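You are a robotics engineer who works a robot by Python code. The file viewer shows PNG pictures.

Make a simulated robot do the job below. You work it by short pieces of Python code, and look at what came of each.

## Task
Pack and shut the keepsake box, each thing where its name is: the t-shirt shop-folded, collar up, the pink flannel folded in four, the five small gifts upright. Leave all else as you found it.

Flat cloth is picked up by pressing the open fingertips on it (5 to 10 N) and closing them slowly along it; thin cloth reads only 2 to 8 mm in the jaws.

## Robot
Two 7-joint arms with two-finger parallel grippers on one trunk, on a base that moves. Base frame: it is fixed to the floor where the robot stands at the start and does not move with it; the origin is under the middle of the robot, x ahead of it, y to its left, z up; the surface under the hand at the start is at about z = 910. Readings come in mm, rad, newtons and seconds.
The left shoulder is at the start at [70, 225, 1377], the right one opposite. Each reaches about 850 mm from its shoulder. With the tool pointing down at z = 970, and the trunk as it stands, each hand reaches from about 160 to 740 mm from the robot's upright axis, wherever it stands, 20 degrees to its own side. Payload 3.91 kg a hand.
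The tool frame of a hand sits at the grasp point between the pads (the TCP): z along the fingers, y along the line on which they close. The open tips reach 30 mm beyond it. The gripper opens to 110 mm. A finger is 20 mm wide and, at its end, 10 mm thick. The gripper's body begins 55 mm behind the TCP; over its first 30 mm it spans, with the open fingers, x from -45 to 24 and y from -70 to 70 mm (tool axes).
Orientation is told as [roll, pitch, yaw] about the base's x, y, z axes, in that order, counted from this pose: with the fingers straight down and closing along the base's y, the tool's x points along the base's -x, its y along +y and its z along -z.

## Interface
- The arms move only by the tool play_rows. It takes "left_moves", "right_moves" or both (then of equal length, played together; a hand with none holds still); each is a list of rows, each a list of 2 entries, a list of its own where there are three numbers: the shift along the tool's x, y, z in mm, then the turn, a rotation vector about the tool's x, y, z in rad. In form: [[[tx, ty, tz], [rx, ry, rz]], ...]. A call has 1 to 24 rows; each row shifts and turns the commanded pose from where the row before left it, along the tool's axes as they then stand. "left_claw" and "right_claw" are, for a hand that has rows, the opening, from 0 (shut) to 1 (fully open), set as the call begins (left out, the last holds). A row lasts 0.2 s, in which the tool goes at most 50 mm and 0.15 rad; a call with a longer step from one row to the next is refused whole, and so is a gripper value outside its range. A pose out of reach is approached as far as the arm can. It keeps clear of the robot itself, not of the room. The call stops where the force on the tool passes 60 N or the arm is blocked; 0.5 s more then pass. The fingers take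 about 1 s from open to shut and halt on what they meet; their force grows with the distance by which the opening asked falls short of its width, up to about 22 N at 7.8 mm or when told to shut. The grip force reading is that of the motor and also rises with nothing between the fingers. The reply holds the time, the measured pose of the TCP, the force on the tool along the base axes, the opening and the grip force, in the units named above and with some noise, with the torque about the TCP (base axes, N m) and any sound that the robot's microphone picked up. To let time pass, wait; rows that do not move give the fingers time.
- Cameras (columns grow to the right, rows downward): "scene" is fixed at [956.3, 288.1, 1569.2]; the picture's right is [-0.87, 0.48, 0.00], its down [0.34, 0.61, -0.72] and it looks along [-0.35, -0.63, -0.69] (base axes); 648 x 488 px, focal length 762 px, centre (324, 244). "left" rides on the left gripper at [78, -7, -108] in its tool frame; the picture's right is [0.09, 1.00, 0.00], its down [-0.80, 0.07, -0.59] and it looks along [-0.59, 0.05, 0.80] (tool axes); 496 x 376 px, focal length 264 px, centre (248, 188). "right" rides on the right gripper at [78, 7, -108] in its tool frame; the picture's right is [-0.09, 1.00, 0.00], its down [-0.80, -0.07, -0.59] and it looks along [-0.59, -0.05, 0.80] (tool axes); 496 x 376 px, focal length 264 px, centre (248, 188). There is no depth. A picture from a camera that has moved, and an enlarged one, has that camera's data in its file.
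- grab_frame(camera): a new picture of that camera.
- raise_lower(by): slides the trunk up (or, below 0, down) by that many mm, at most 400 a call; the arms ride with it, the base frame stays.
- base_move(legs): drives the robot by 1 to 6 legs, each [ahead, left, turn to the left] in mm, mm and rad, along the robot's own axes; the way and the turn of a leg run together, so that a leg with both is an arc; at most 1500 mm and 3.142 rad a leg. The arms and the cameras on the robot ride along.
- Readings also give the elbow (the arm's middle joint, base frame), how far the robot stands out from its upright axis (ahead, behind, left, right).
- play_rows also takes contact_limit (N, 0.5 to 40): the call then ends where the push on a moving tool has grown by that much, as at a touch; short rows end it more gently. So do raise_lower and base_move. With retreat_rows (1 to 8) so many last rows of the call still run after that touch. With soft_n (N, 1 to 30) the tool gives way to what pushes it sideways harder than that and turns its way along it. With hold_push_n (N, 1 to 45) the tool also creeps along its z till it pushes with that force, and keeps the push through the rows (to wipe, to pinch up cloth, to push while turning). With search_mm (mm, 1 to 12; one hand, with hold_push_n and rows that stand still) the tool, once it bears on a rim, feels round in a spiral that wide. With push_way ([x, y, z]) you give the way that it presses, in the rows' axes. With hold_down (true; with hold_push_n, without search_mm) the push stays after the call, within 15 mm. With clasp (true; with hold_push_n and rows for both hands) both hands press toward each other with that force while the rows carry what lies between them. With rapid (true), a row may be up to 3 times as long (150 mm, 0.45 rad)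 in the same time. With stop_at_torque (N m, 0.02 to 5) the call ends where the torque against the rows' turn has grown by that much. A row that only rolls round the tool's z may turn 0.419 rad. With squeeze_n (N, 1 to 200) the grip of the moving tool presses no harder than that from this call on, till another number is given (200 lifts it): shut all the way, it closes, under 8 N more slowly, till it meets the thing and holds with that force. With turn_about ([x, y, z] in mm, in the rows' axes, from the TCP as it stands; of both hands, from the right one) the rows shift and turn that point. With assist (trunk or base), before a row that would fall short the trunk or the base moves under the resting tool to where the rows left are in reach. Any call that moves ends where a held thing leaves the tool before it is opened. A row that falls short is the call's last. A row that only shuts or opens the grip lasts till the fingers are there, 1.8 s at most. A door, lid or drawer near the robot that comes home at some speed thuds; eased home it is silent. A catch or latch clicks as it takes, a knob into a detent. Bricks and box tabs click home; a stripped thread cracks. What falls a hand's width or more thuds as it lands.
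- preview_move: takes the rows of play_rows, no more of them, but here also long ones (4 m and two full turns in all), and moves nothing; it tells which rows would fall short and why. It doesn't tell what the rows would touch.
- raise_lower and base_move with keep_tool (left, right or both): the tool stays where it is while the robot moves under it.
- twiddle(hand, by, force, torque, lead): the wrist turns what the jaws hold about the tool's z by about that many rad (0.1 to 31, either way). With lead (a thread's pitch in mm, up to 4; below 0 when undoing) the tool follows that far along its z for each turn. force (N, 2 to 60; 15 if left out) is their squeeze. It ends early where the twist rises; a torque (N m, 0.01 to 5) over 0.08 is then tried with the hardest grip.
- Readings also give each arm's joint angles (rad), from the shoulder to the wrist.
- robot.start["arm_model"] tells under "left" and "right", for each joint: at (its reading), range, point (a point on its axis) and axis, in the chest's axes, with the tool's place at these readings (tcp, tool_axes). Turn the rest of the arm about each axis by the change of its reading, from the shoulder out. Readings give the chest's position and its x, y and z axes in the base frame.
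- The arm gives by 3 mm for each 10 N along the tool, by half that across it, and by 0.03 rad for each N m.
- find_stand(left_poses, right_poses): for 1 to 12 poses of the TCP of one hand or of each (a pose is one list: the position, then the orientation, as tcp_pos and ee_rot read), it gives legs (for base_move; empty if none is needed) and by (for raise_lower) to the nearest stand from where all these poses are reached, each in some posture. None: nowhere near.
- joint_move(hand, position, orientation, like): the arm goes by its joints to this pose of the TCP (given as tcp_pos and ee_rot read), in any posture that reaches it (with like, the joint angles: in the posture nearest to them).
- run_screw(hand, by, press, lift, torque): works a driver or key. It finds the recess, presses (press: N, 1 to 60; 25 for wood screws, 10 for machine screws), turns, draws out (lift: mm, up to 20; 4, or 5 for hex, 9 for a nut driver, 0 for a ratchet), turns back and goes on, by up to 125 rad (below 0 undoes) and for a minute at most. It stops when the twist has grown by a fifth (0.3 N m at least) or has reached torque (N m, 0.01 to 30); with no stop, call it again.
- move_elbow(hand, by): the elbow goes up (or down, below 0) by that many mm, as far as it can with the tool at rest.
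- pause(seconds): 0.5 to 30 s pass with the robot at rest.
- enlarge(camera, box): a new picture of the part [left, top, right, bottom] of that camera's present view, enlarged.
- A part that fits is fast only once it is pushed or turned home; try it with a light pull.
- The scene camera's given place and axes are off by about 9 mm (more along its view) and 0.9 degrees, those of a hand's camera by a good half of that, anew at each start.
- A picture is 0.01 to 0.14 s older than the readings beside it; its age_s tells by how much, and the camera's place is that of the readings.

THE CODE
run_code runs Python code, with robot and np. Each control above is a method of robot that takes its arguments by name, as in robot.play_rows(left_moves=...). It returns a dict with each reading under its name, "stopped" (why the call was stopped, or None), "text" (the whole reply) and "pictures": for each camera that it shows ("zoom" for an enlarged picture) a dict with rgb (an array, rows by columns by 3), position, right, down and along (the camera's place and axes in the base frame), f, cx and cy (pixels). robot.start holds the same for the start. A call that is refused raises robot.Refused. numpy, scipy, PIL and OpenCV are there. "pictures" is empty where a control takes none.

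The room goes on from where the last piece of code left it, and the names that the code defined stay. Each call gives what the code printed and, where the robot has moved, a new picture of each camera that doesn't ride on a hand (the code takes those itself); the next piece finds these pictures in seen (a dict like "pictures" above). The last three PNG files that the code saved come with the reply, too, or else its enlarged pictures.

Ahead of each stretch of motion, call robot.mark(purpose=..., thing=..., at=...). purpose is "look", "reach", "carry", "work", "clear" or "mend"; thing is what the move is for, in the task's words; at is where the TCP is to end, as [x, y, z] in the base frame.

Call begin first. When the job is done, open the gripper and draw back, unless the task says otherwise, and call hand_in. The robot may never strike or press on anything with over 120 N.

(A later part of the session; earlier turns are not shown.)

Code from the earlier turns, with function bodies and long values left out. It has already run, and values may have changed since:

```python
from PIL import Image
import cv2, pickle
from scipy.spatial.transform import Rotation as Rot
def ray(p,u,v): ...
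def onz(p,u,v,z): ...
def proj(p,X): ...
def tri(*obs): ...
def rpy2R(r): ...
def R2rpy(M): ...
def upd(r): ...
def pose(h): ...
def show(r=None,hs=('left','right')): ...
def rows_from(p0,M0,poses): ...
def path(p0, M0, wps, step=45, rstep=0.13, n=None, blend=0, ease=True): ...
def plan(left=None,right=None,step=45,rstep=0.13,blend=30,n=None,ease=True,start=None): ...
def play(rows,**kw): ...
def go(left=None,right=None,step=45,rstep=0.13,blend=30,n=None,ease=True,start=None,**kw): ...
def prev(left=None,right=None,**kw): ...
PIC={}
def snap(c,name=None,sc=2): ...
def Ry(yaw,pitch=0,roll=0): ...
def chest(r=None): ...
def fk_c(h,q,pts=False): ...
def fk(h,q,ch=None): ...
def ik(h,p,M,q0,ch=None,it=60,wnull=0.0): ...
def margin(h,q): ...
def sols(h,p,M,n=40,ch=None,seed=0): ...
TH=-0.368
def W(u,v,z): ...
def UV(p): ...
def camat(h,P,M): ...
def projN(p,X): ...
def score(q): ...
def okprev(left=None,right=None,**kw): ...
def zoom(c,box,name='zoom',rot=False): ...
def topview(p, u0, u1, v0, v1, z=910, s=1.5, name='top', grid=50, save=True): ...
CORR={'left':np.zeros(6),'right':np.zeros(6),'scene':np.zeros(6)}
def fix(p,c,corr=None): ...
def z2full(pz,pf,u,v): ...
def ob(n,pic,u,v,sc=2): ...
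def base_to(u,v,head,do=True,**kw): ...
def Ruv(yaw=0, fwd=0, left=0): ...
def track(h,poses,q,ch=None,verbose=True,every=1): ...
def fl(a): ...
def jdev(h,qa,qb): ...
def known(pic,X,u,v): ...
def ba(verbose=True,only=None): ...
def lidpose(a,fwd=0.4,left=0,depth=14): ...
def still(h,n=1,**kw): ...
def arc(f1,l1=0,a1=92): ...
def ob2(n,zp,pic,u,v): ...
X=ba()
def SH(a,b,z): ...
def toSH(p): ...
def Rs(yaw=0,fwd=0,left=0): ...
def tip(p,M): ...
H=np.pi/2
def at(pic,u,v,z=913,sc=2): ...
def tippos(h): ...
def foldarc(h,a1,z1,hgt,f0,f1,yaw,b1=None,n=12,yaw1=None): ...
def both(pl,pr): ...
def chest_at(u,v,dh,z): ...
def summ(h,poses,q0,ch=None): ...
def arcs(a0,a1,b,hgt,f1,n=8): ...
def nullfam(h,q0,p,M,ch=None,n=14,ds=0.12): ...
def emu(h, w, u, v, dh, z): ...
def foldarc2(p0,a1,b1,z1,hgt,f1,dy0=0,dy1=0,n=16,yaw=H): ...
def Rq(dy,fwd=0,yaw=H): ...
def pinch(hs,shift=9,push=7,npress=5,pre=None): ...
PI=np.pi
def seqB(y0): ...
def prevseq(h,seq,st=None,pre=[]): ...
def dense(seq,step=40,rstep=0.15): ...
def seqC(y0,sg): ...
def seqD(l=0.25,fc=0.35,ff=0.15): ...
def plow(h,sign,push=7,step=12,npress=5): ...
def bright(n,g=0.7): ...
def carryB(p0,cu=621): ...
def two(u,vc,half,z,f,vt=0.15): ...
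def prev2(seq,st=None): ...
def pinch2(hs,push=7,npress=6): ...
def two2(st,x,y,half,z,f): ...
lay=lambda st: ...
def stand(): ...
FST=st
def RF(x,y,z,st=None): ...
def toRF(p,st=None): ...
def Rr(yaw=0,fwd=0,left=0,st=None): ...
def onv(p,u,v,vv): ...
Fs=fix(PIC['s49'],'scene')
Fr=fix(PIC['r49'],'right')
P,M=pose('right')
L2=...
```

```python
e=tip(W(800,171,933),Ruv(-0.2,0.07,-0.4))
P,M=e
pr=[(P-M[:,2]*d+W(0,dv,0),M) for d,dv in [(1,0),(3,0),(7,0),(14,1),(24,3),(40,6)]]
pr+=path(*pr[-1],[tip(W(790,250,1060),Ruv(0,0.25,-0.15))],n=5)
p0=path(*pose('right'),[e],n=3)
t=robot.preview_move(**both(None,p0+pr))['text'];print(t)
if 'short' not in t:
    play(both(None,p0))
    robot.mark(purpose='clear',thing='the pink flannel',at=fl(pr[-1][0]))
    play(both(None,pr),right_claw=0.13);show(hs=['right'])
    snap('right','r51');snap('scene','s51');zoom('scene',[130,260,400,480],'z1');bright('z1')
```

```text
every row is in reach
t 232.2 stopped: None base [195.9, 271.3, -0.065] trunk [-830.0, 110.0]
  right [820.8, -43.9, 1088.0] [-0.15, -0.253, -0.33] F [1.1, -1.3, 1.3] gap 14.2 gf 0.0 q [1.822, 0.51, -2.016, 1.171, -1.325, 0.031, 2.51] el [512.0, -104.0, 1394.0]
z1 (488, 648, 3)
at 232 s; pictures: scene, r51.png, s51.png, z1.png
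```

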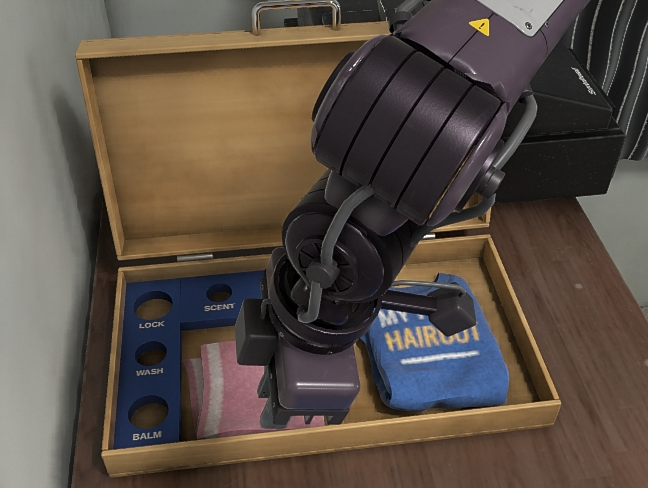

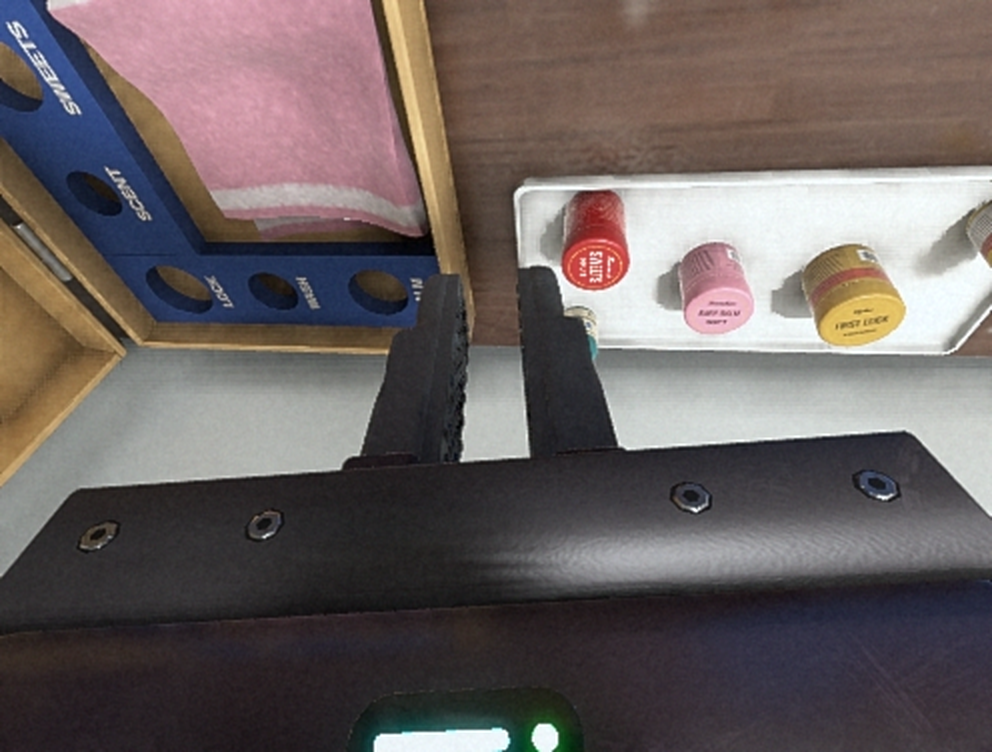

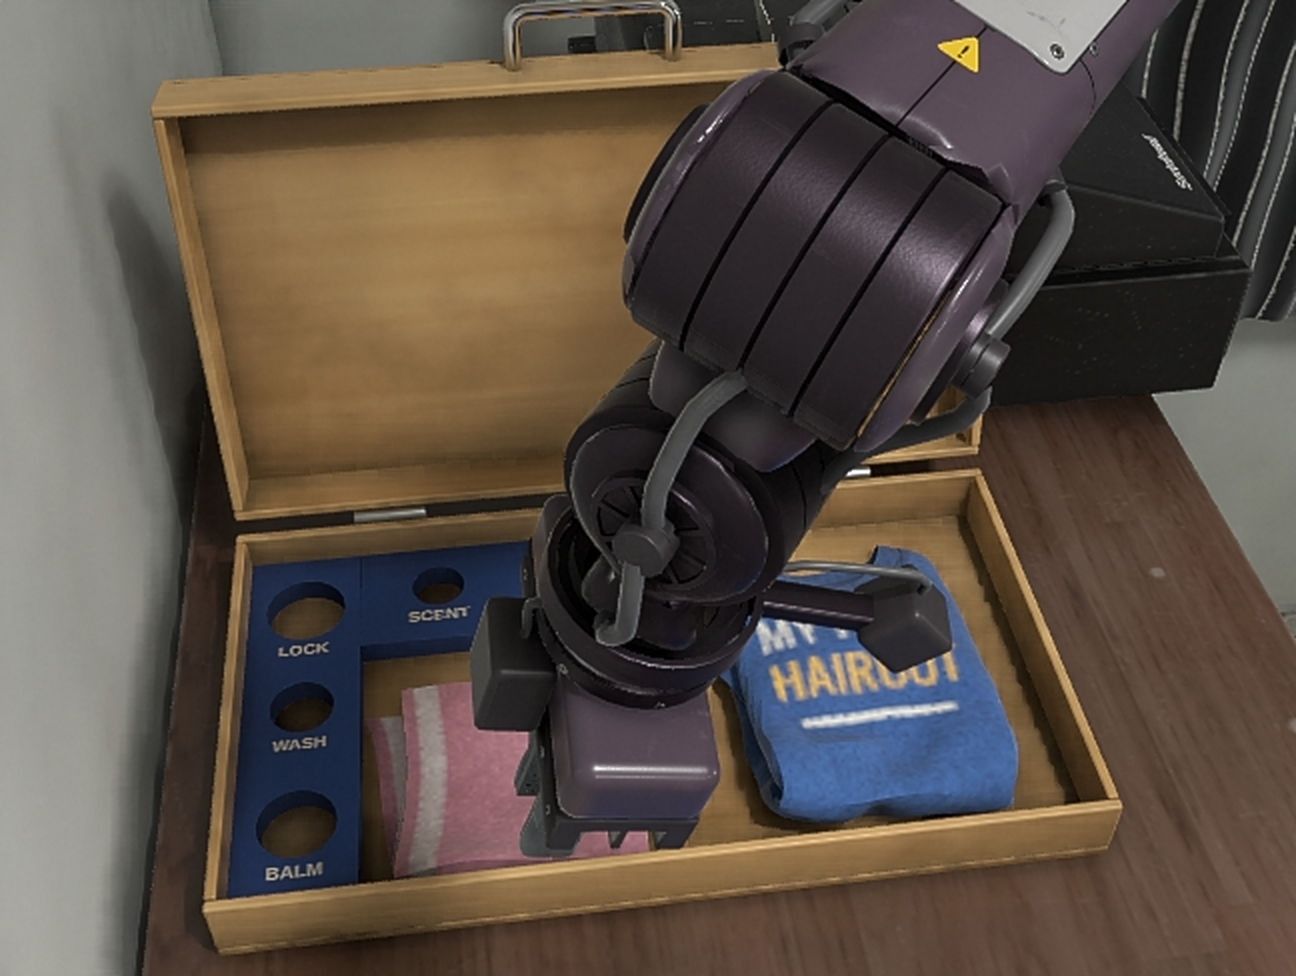

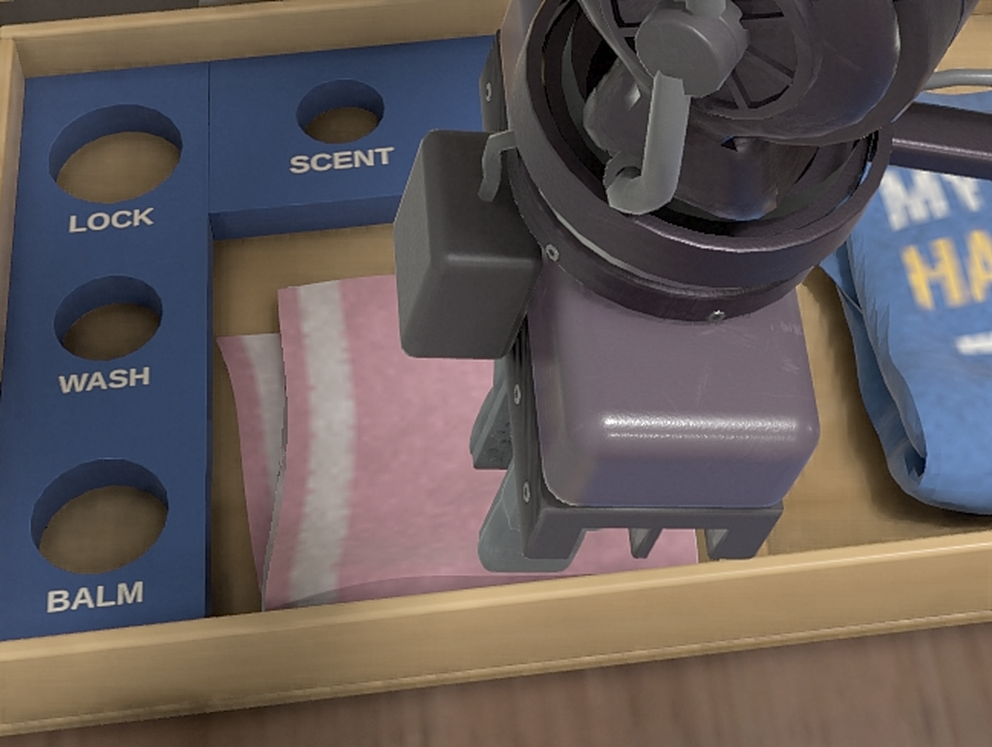

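```python
GO={'SWEETS':[('r4',578,184),('r6',673,220),('r51',596,264)],
'BALM':[('r4',673,195),('r5',706,408),('r6',763,243),('r51',719,310),('r19',136,76)],
'LOCK':[('r4',778,193),('r5',826,406),('r6',868,242),('r51',862,319),('r14',37,186),('r15',220,190),('r19',177,205)],
'SCENT':[('r4',563,264),('r6',646,319),('r8',950,124),('r46',901,422)],
'WASH':[('r4',918,180),('r14',139,346),('r15',314,394),('r19',227,318),('r16',66,420)]}
GT={}
for n,o in GO.items():
    Y,e=tri(*[(fix(PIC[p],'right'),u/2,v/2) for p,u,v in o]);GT[n]=Y;print(n,UV(Y),[x.tolist() for x in e])
zg=zoom('right',[270,80,470,185],'zg')
def ring(p,c,r,z,n=60): return projN(p,np.array([[c[0]+r*np.cos(a),c[1]+r*np.sin(a),z] for a in np.linspace(0,2*PI,n)]))[0]
def overlay(p,rings,name,sc=2):
    im=np.array(Image.fromarray(p['rgb']).resize((p['rgb'].shape[1]*sc,p['rgb'].shape[0]*sc),Image.LANCZOS))
    for c,r,z in rings: cv2.polylines(im,[(ring(p,c,r,z)*sc*16-8).astype(np.int32)],False,(0,255,0),1,cv2.LINE_AA,4)
    Image.fromarray(im).save(name+'.png')
GR={'SWEETS':15,'BALM':17,'LOCK':18,'SCENT':10,'WASH':13}
rings=[(GT[n],GR[n],z) for n in GT for z in (GT[n][2],914)]
overlay(fix(zg,'right'),rings,'zg');overlay(fix(PIC['g1'],'right'),rings,'g1o');overlay(fix(PIC['g2'],'right'),rings,'g2o')
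```

```text
SWEETS [862.4 283.2 953.5] [[0.4, -0.3], [-0.0, 0.7], [-0.4, -0.5]]
BALM [895.4 350.7 950.5] [[0.2, 2.1], [0.3, 0.9], [-0.0, 2.0], [-0.4, -0.7], [5.9, -0.4]]
LOCK [901.7 423.  951.8] [[-0.1, 1.8], [-0.3, 1.1], [0.6, 2.3], [-1.7, 1.4], [3.9, -0.3], [2.1, 0.6], [4.0, -0.4]]
SCENT [941.  276.5 969.2] [[0.1, -0.2], [-0.3, -0.7], [0.7, 0.2], [-0.6, 0.8]]
WASH [865.5 485.5 974. ] [[-0.2, 2.6], [2.1, -1.0], [-0.8, -0.3], [1.3, 0.6], [0.2, -2.4]]
zg (376, 496, 3)
at 232 s; pictures: zg.png, g1o.png, g2o.png
```

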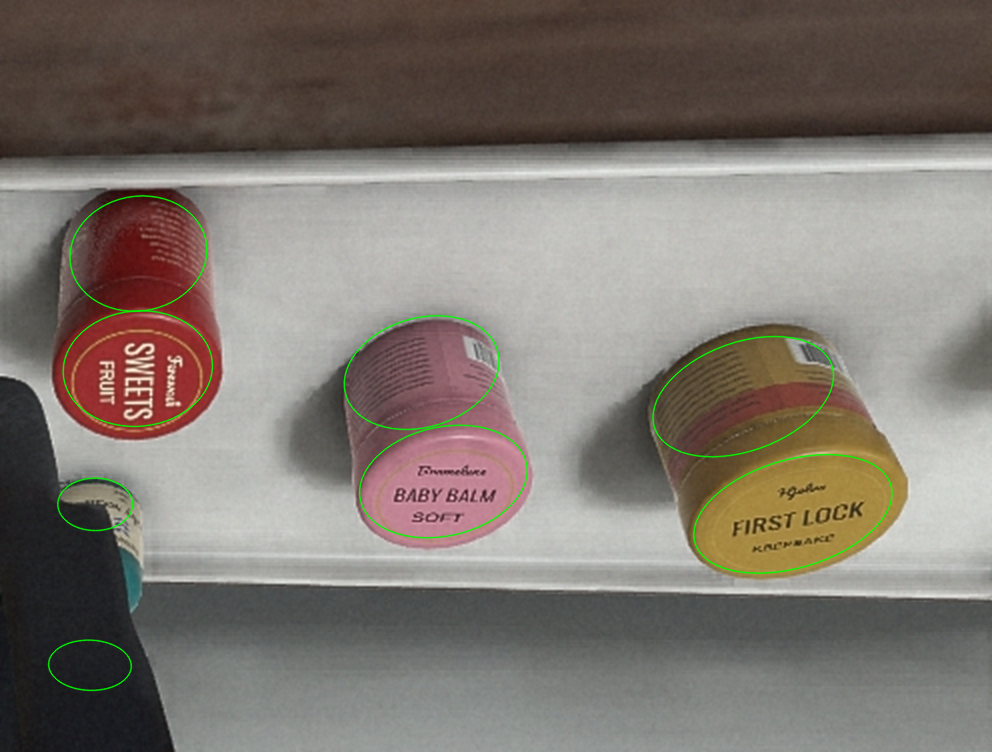

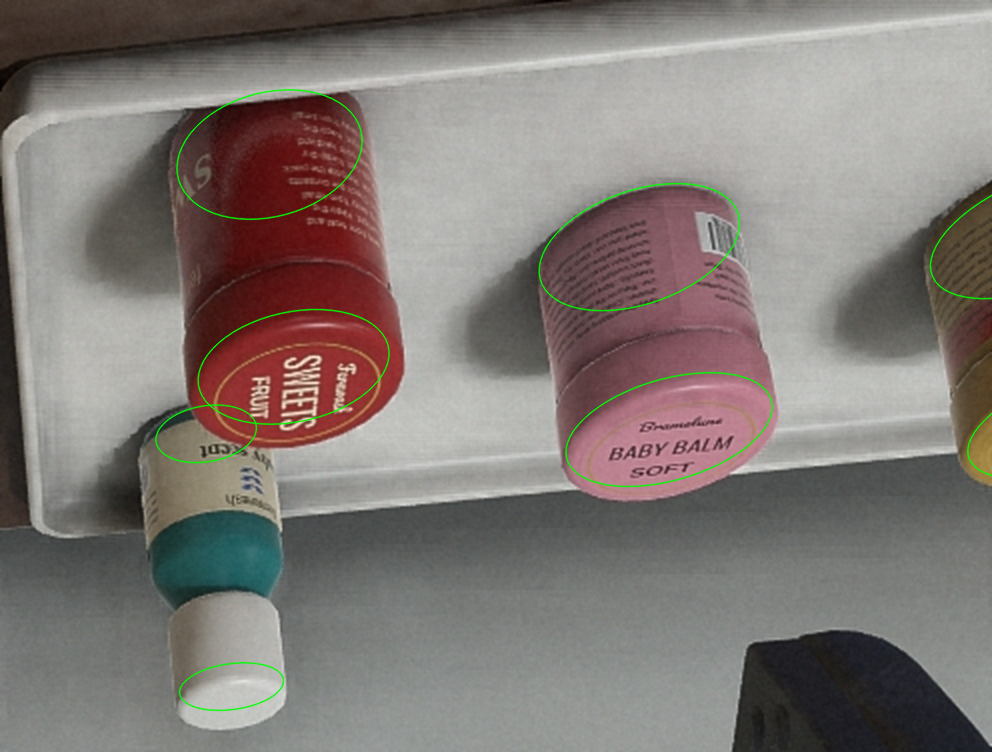

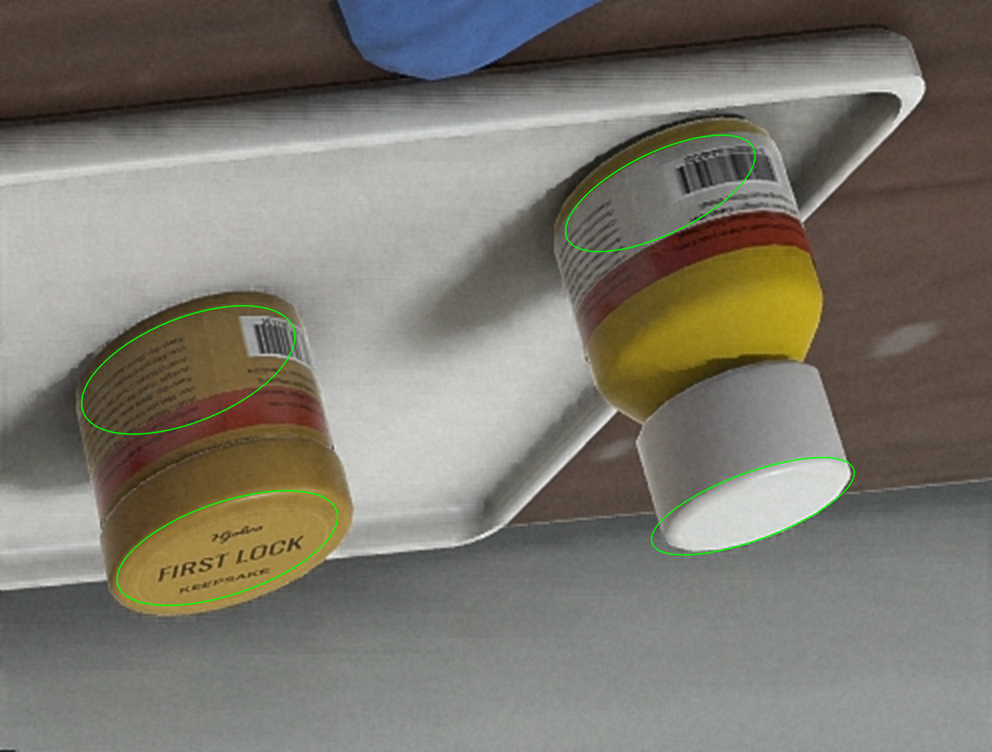

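```python
GP={'SWEETS':(863.5,283,955.5),'BALM':(895.5,350.8,953),'LOCK':(901,423,953.5),'SCENT':(941.5,276.5,972),'WASH':(865,485.5,974)}
HP={n:UV(X[n])[:2] for n in GP};print(HP)
FT=0.42
def Rg(yaw=0,f=FT): return Rot.from_euler('z',yaw).as_matrix()@Ruv(0,f)
def gpose(u,v,z,yaw=0,f=FT):
    # z: height of the pads' grip point, 10 mm behind the tips
    M=Rg(yaw,f);return (W(u,v,z)-20*M[:,2],M)
def gseq(n,yaw=0):
    u,v,zt=GP[n];hu,hv=HP[n];z=zt-8
    return [gpose(u-15,v,z+50),gpose(u,v,z),gpose(u-5,v,z+70),gpose(hu-5,hv+30,z+70,yaw),gpose(hu,hv,z,yaw),gpose(hu-10,hv+10,z+60,yaw)]
for st in [(86,370,0.65,1335),(86,350,0.55,1335),(86,340,0.8,1335)]:
    for names in (['SWEETS','WASH','LOCK'],['BALM','SCENT']):
        print(st,prevseq('right',sum([gseq(n,-1.3 if n=='SWEETS' else 0) for n in names],[]),st)[:200])
```

```text
{'SWEETS': array([769.1,  -2.7]), 'BALM': array([907.6, 148.7]), 'LOCK': array([907.5,   8.4]), 'SCENT': array([834.3,  -0.7]), 'WASH': array([907.6,  76.7])}
(86, 370, 0.65, 1335) right hand would fall short: row 4, 5, 6, 7 (row 4: joint 7 at its end (1 is at the shoulder); short by 95.0 mm and 0.471 rad; another posture of the arm reaches the last pose; with assist the robot l
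(86, 370, 0.65, 1335) every row is in reach
(86, 350, 0.55, 1335) right hand would fall short: row 4, 5, 6, 7 (row 4: joint 5, 7 at its end (1 is at the shoulder); short by 97.0 mm and 0.489 rad; another posture of the arm reaches the last pose; with assist the robo
(86, 350, 0.55, 1335) every row is in reach
(86, 340, 0.8, 1335) right hand would fall short: row 4, 5, 6, 7, 8 (row 4: joint 5, 7 at its end (1 is at the shoulder); short by 96.0 mm and 0.489 rad; another posture of the arm reaches the last pose; with assist the r
(86, 340, 0.8, 1335) every row is in reach
at 232 s; pictures: scene
```

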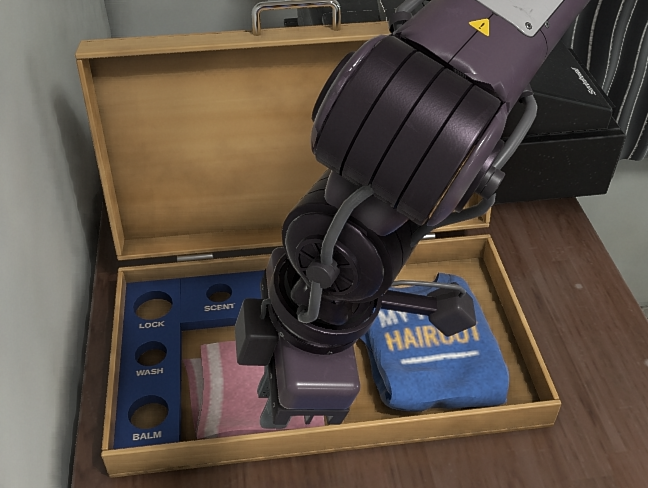

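```python
GF={'SWEETS':0.38,'BALM':0.5,'LOCK':0.5,'SCENT':0.62,'WASH':0.5};GY={'SWEETS':-1.3}
def Rg(yaw=0,f=FT): return Rot.from_euler('z',yaw).as_matrix()@Ruv(PI,f)
def gseq(n):
    u,v,zt=GP[n];hu,hv=HP[n];z=zt-8;f=GF[n];yaw=GY.get(n,0)
    return [gpose(u-15,v,z+50,0,f),gpose(u,v,z,0,f),gpose(u-5,v,z+70,0,f),gpose(hu-5,hv+30,z+70,yaw,f),gpose(hu,hv,z,yaw,f),gpose(hu-10,hv+10,z+60,yaw,f)]
pre=[tip(W(800,280,1060),Ruv(H,0.3))]
for st in [(86,370,0.65,1335),(86,350,0.55,1335),(86,340,0.45,1335),FST[:3]+(1335,)]:
    for names in (['SWEETS','WASH','LOCK'],['BALM','SCENT']):
        print(np.round(st,2),prevseq('right',sum([gseq(n) for n in names],[]),st,pre)[:200])
```

```text
[  86.   370.     0.7 1335. ] right hand would fall short: row 5 (row 5: joint 3, 5 at its end (1 is at the shoulder); short by 6.0 mm and 0.035 rad; another posture of the arm reaches the last pose; with assist the robot looks fo
[  86.   370.     0.7 1335. ] every row is in reach
[  86.   350.     0.6 1335. ] every row is in reach
[  86.   350.     0.6 1335. ] every row is in reach
[  86.   340.     0.5 1335. ] every row is in reach
[  86.   340.     0.5 1335. ] every row is in reach
[  85.2  323.8    0.3 1335. ] right hand would fall short: row 8, 9, 10, 14, 15, 16 (row 8: joint 3 at its end (1 is at the shoulder); short by 23.0 mm and 0.07 rad; another posture of the arm reaches the last pose; with assist th
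[  85.2  323.8    0.3 1335. ] every row is in reach
at 232 s; pictures: scene
```

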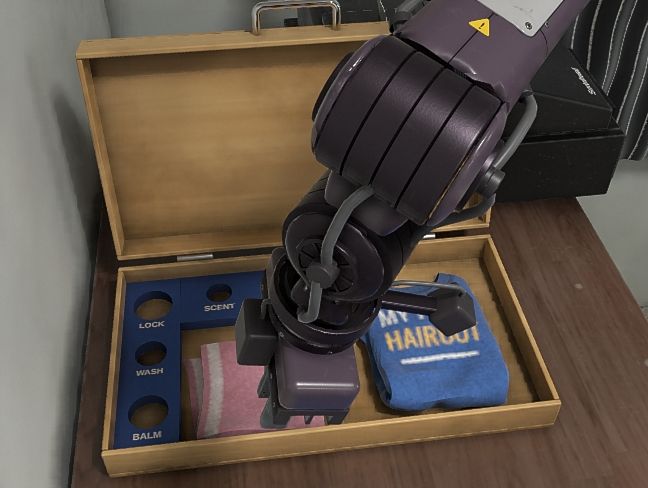

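```python
s=gseq('WASH')
robot.mark(purpose='reach',thing='the baby wash bottle',at=fl(s[1][0]))
r=base_to(86,348,TH+0.53);print(UV(tippos('right')))
w=[tip(W(820,455,1050),Ruv(H+0.2,0.38,0)),s[0]]
if not r['stopped'] and okprev(right=w,rstep=0.145):
    go(right=w,rstep=0.145,right_claw=0.4);show()
    snap('right','r52');snap('scene','s52');zoom('scene',[130,260,400,480],'z1');bright('z1')
```

```text
leg [10.635818474801061, 22.021006570065627, 0.22700000000000004]
base uv [ 91.4 351.    0. ] 0.53
[ 789.7  432.7 1059.2]
every row is in reach
t 238.7 stopped: None base [211.5, 294.6, 0.162] trunk [-830.0, 110.0]
  left [600.0, 611.7, 1078.2] [0.349, -0.094, -1.412] F [-1.3, 1.5, 0.5] gap 14.5 gf 0.0 q [-0.007, -0.024, 0.086, 2.306, 0.257, -1.963, -1.869] el [262.0, 525.0, 1036.0]
  right [958.7, 150.7, 1033.3] [0.005, 0.503, 2.78] F [1.2, -0.9, 0.2] gap 44.2 gf 0.0 q [1.684, 0.36, -2.115, 0.951, -1.012, -0.096, -0.386] el [612.0, 41.0, 1358.0]
z1 (488, 648, 3)
at 239 s; pictures: scene, r52.png, s52.png, z1.png
```

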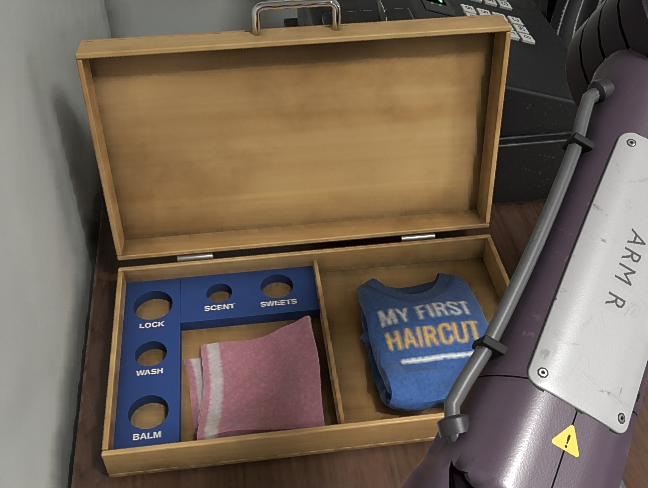

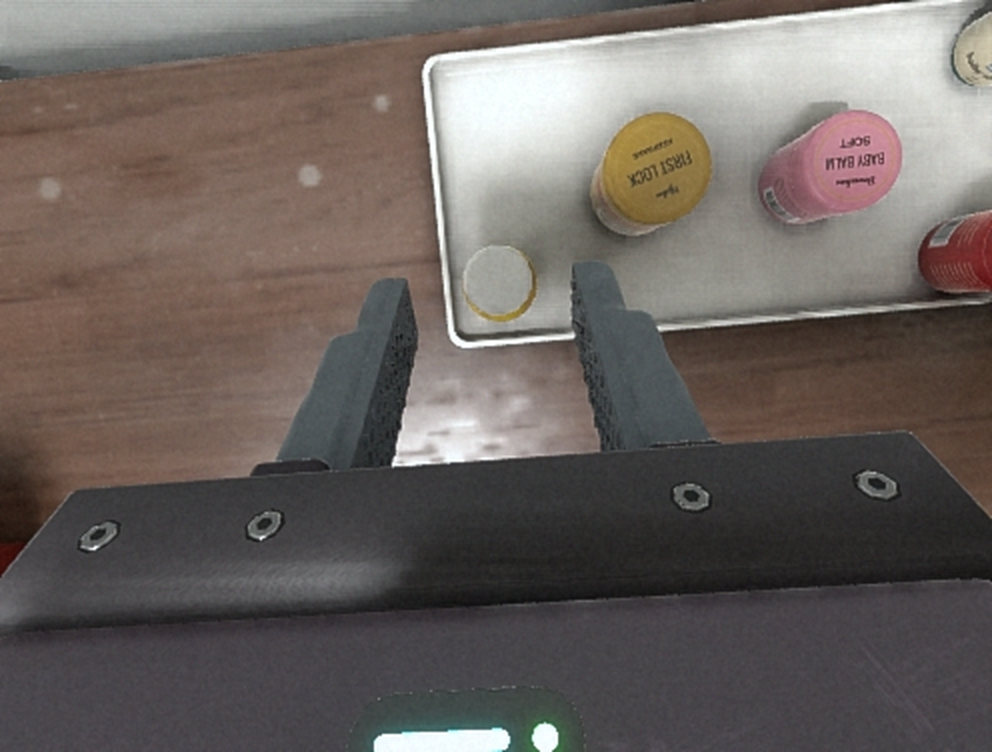

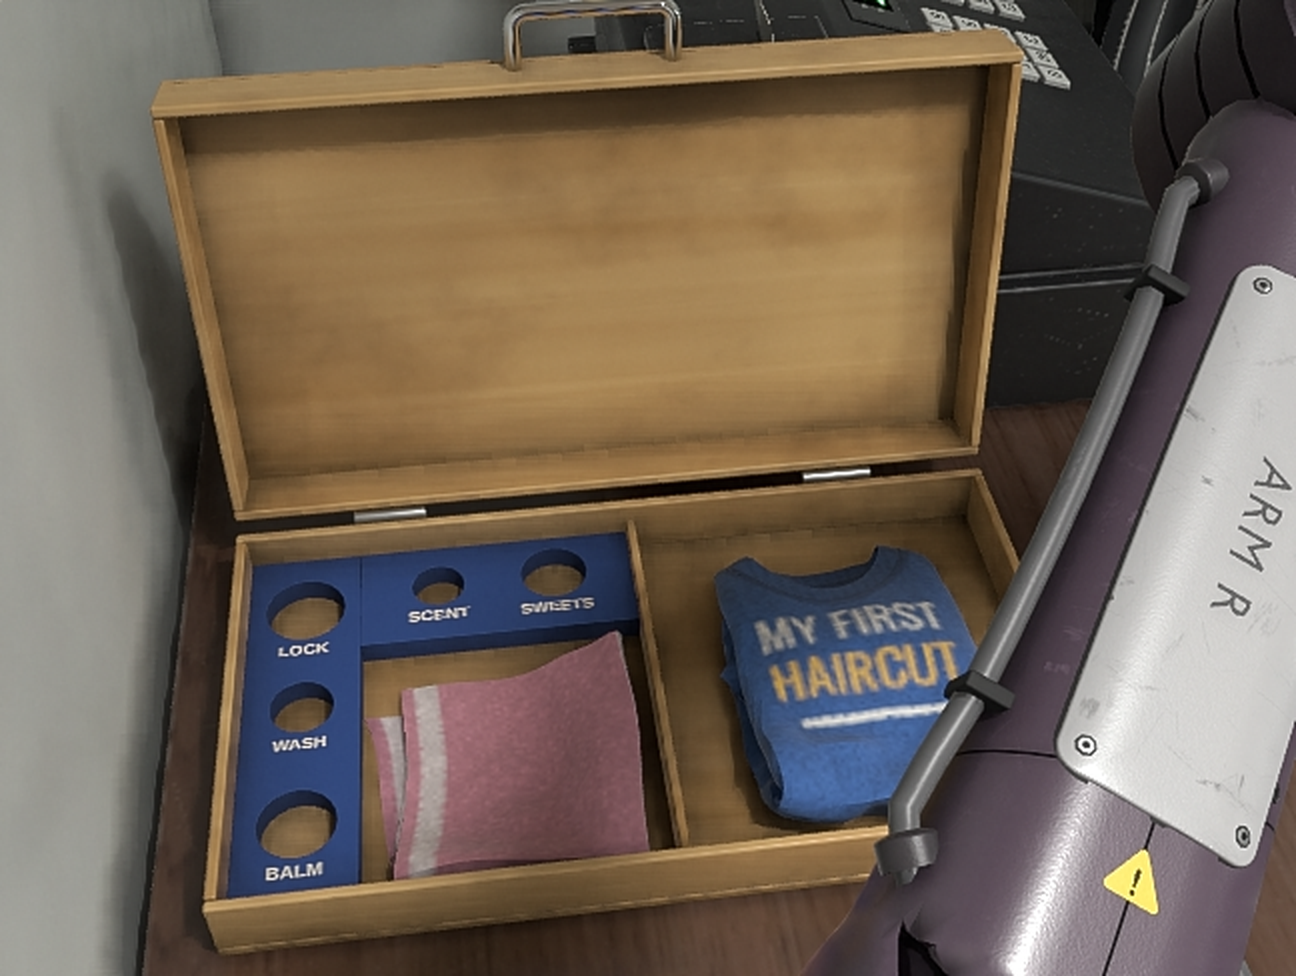

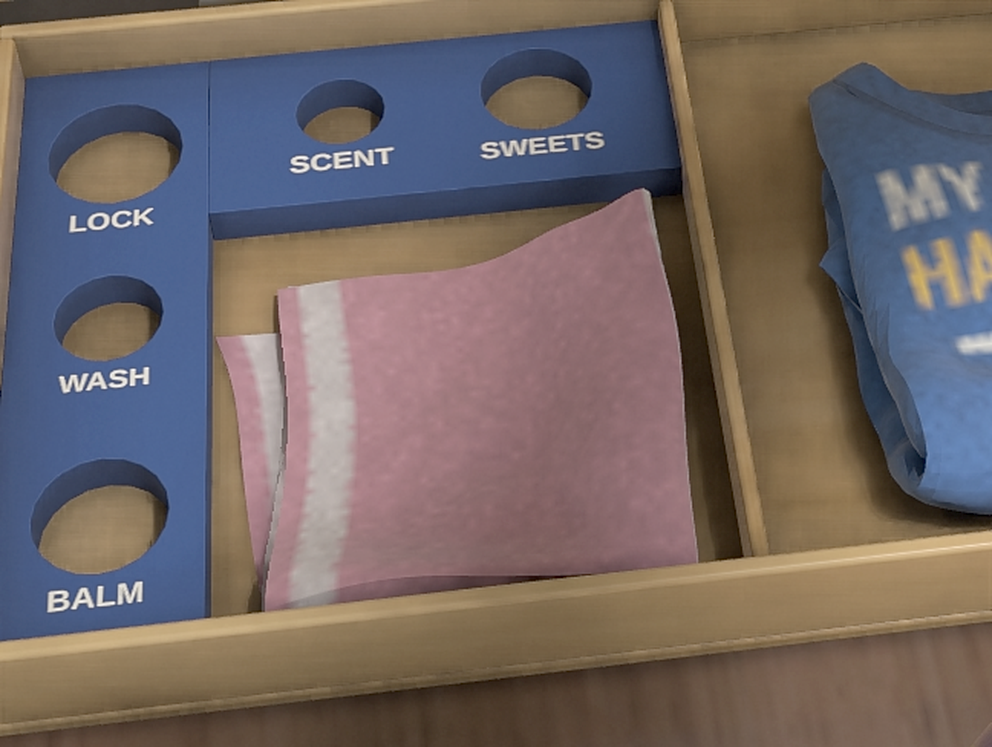

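```python
import inspect
show()
snap('right','r53')
```

```text
t 238.7 stopped: None base [211.5, 294.6, 0.162] trunk [-830.0, 110.0]
  left [600.0, 611.7, 1078.2] [0.349, -0.094, -1.412] F [-1.3, 1.5, 0.5] gap 14.5 gf 0.0 q [-0.007, -0.024, 0.086, 2.306, 0.257, -1.963, -1.869] el [262.0, 525.0, 1036.0]
  right [958.7, 150.7, 1033.3] [0.005, 0.503, 2.78] F [1.2, -0.9, 0.2] gap 44.2 gf 0.0 q [1.684, 0.36, -2.115, 0.951, -1.012, -0.096, -0.386] el [612.0, 41.0, 1358.0]
at 239 s; pictures: r53.png
```

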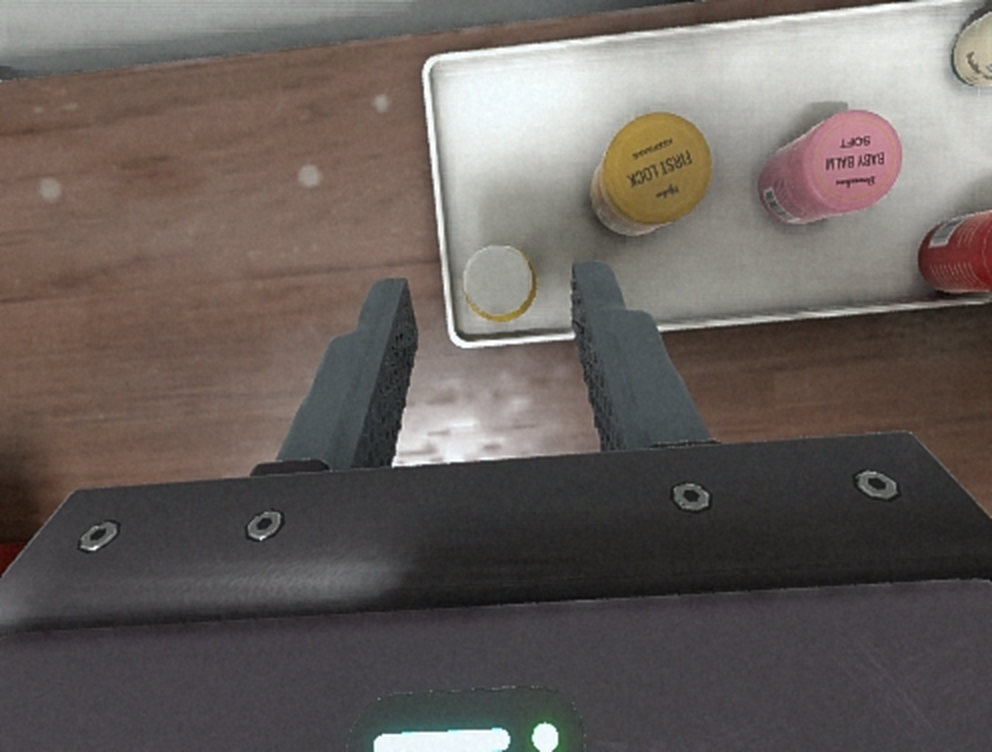

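```python
for nm,px,zt in (('WASH',(498,282),974),('LOCK',(659,169),953.5),('BALM',(854,161),953)):
    print(nm,UV(at('r53',*px,zt)),GP[nm])
print(UV(PIC['r53']['position']),UV(fix(PIC['r53'],'right')['position']),UV(tippos('right')))
zoom('right',[209,100,289,180],'rz1')
zoom('right',[280,40,470,130],'rz2')
print(CORR)
snap('scene','s53')
```

```text
WASH [863.5 485.3 974. ] (865, 485.5, 974)
LOCK [900.8 423.2 953.5] (901, 423, 953.5)
BALM [897.7 352.5 953. ] (895.5, 350.8, 953)
[ 857.1  479.9 1165.7] [ 855.7  479.9 1160.1] [ 854.8  485.4 1007. ]
rz1 (376, 496, 3)
rz2 (376, 496, 3)
{'left': array([  5.1, -10.6,   7.8,  -0. ,   0. ,   0. ]), 'right': array([ 0.3,  0.6,  5.7, -0. ,  0. ,  0. ]), 'scene': array([-6. , -2.9, 23.6,  0. , -0. , -0. ])}
at 239 s; pictures: rz1.png, rz2.png, s53.png
```

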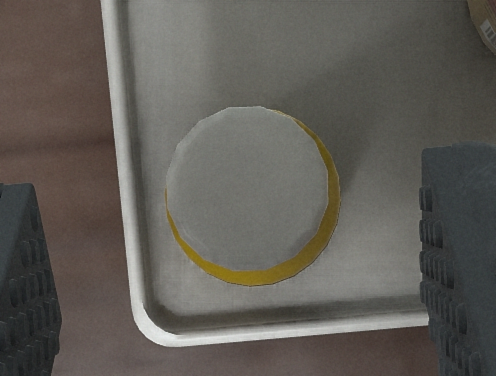

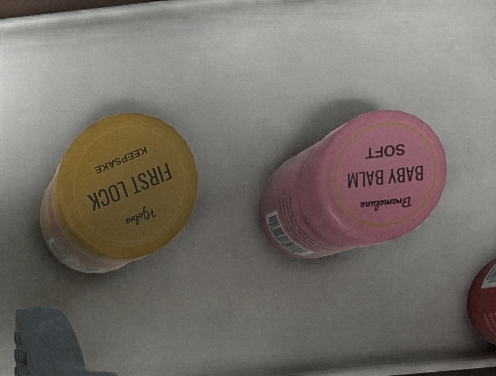

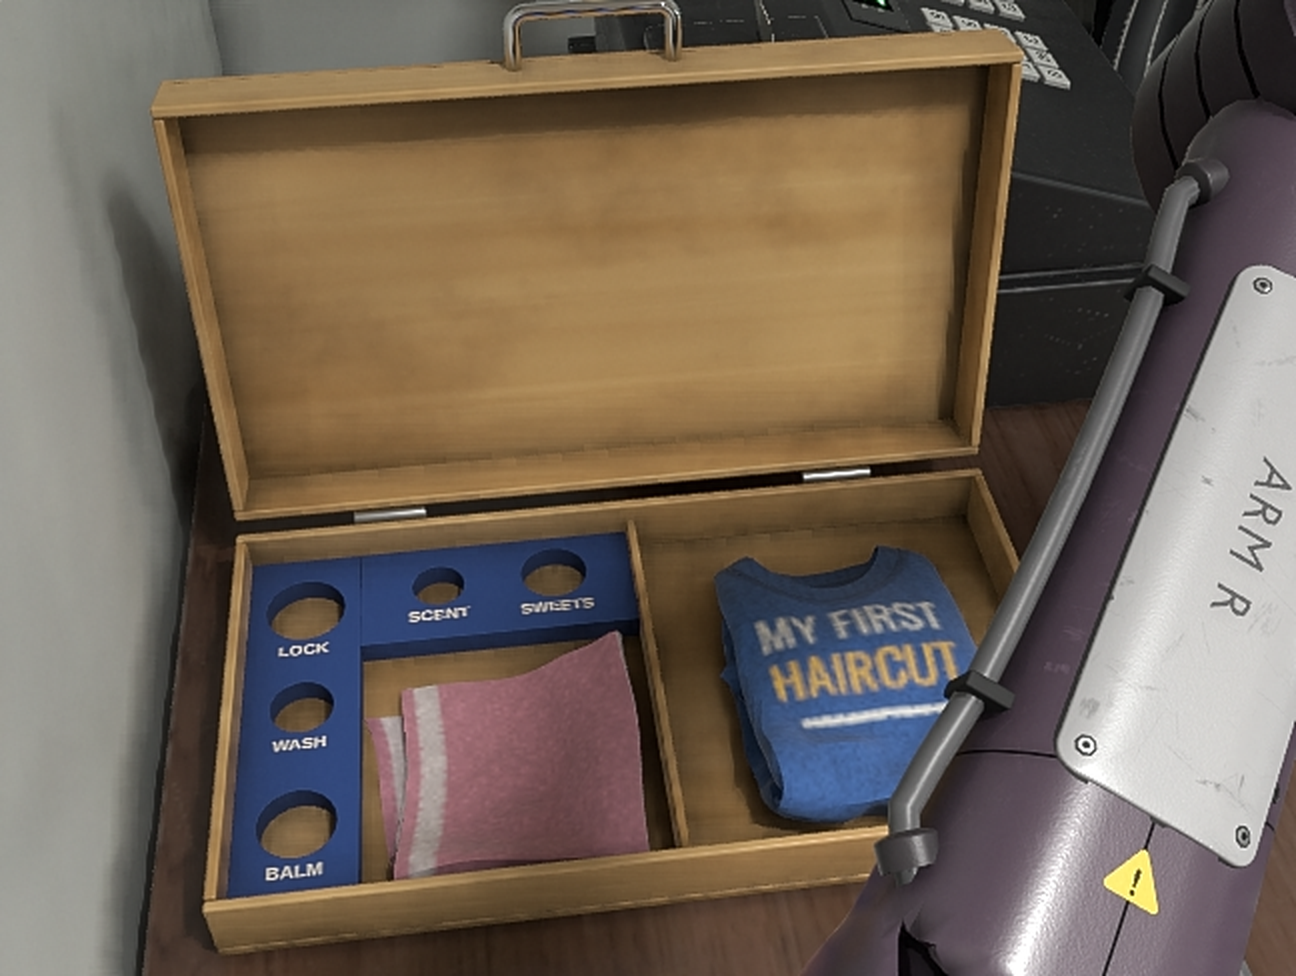

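```python
best=[]
for k,p in PIC.items():
    try:
        c=W(865,485,945);uv,w=projN(p,np.array([c]))
        h,wd=p['rgb'].shape[:2]
        if w[0]>0 and 10<uv[0,0]<wd-10 and 10<uv[0,1]<h-10:
            d=c-np.array(p['position']);best.append((k,uv[0].round(),round(p['f']/np.linalg.norm(d),2),round(np.degrees(np.arcsin(-d[2]/np.linalg.norm(d))))))
    except Exception as e: pass
for b in best: print(b)
snap('left','l53')
```

```text
('l1', array([272., 318.]), np.float64(0.51), 27)
('l2', array([ 84., 136.]), np.float64(0.46), 27)
('L0', array([280., 329.]), np.float64(0.52), 25)
('R0', array([459., 320.]), np.float64(0.32), 22)
('r3', array([413., 271.]), np.float64(0.44), 30)
('r4', array([450.,  76.]), np.float64(0.6), 28)
('g2', array([343., 191.]), np.float64(2.25), 28)
('r5', array([480., 182.]), np.float64(0.67), 22)
('r14', array([ 95., 157.]), np.float64(0.84), 42)
('r15', array([180., 176.]), np.float64(1.15), 42)
('r16', array([ 82., 170.]), np.float64(1.7), 46)
('r17', array([ 51., 177.]), np.float64(1.66), 42)
('r18', array([122., 178.]), np.float64(0.63), 9)
('r19', array([134., 150.]), np.float64(0.65), 33)
('l31', array([484., 341.]), np.float64(0.38), 14)
('l41', array([383., 270.]), np.float64(0.41), 21)
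('l42', array([376., 210.]), np.float64(0.56), 9)
('r42', array([ 72., 115.]), np.float64(0.65), 11)
('l43', array([364., 239.]), np.float64(0.43), 21)
('r43', array([203., 314.]), np.float64(0.69), 28)
('l44', array([364., 239.]), np.float64(0.43), 21)
('r45', array([210., 254.]), np.float64(0.64), 34)
('l45', array([364., 239.]), np.float64(0.43), 21)
('r52', array([251., 143.]), np.float64(1.2), 88)
('r53', array([251., 143.]), np.float64(1.2), 88)
('rz1', array([258., 203.]), np.float64(5.62), 88)
at 239 s; pictures: l53.png
```

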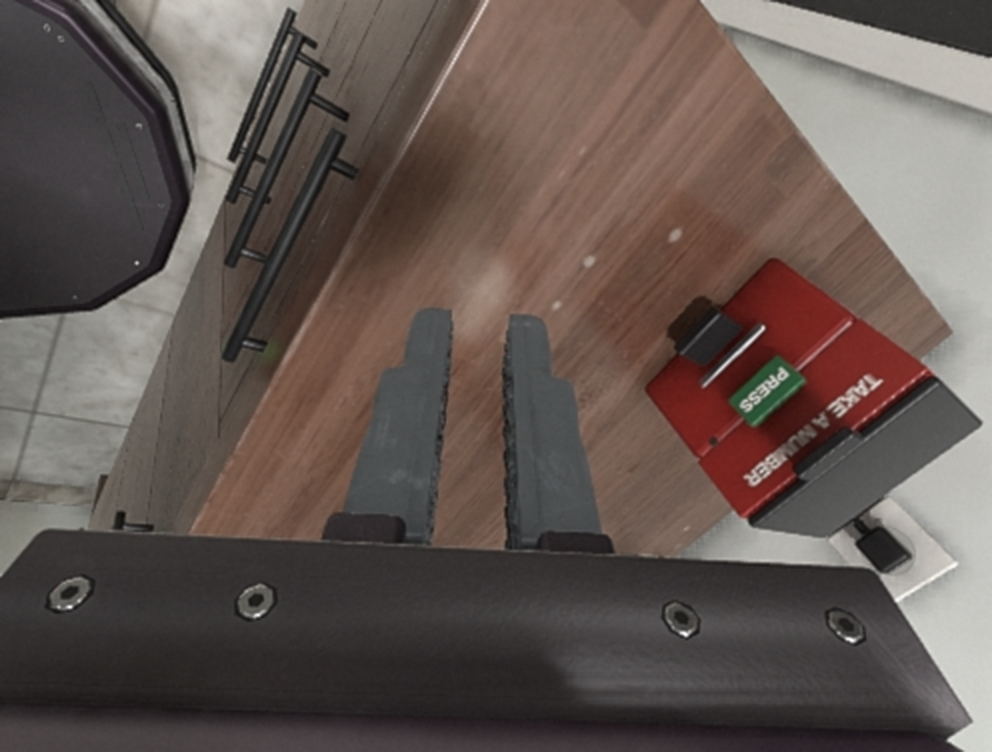

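```python
def sv(k,sc=2,name=None):
    p=PIC[k];Image.fromarray(p['rgb']).resize((p['rgb'].shape[1]*sc,p['rgb'].shape[0]*sc),Image.LANCZOS).save((name or 'v_'+k)+'.png')
sv('g2');sv('r16');sv('r15')
```

```text
at 239 s; pictures: v_g2.png, v_r16.png, v_r15.png
```

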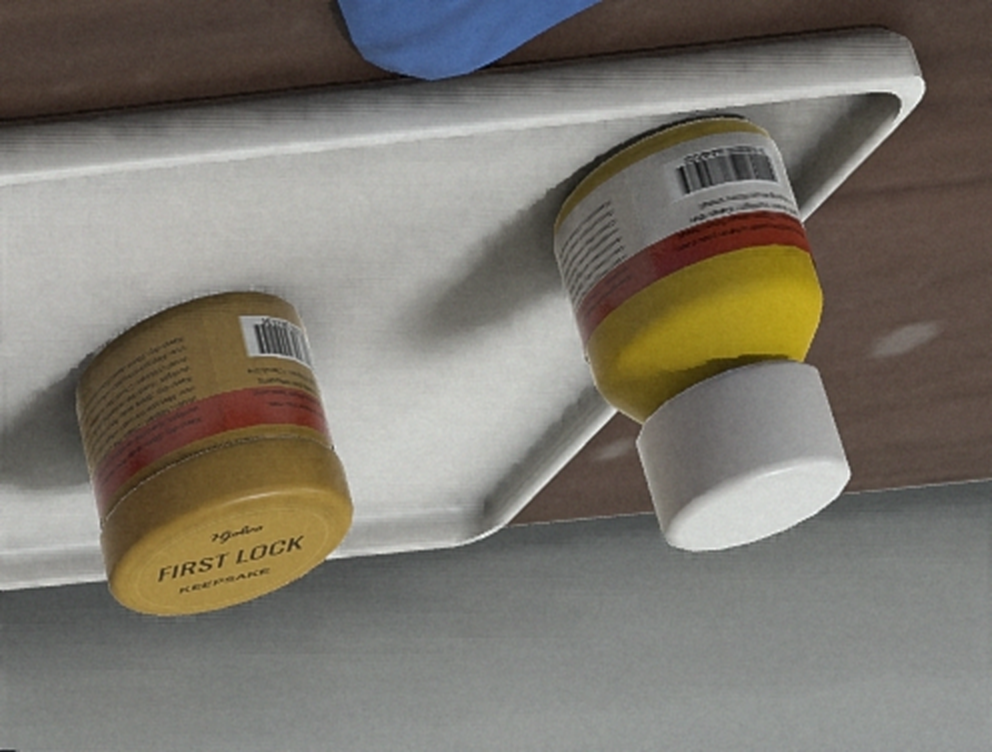

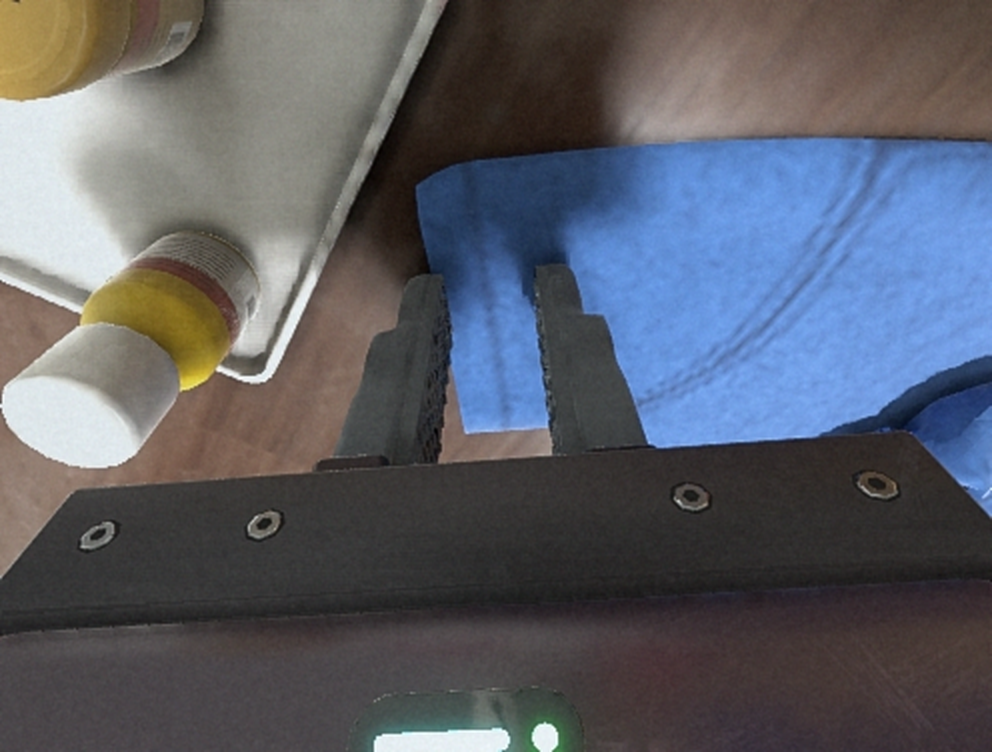

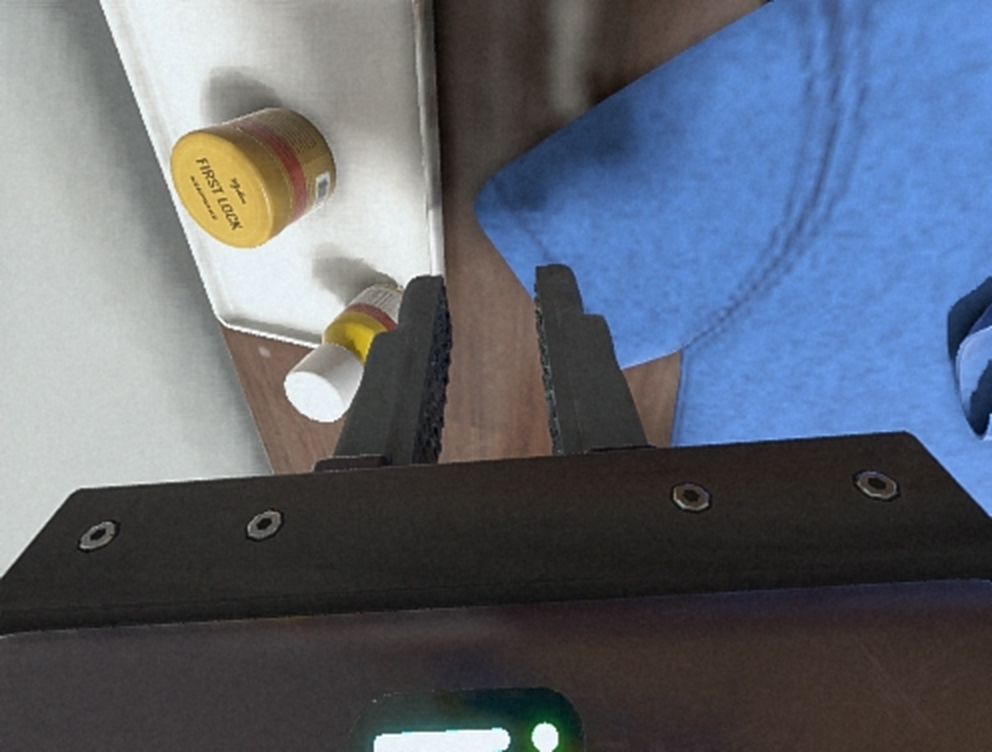

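```python
GP['WASH']=(863.7,485.3,974);GP['LOCK']=(900.8,423.2,953.5)
g=gpose(863.7,485.3,965,0,.5)
w=[gpose(860,485.3,985,0,.5),g]
if okprev(right=w):
    robot.mark(purpose='reach',thing='WASH gift (yellow bottle)',at=fl(g[0]))
    r=go(right=w,step=25,blend=10);show(r,('right',))
    print(UV(pose('right')[0]+20*pose('right')[1][:,2]))
    snap('right','r54')
```

```text
every row is in reach
t 240.0 stopped: None base [211.5, 294.6, 0.162] trunk [-830.0, 110.0]
  right [971.9, 145.3, 982.9] [-0.002, 0.499, 2.768] F [1.1, 0.3, 0.2] gap 44.2 gf 0.0 q [1.559, 0.288, -2.135, 0.764, -0.922, -0.063, -0.435] el [615.0, 62.0, 1321.0]
[864.1 485.2 965.3]
at 240 s; pictures: scene, r54.png
```

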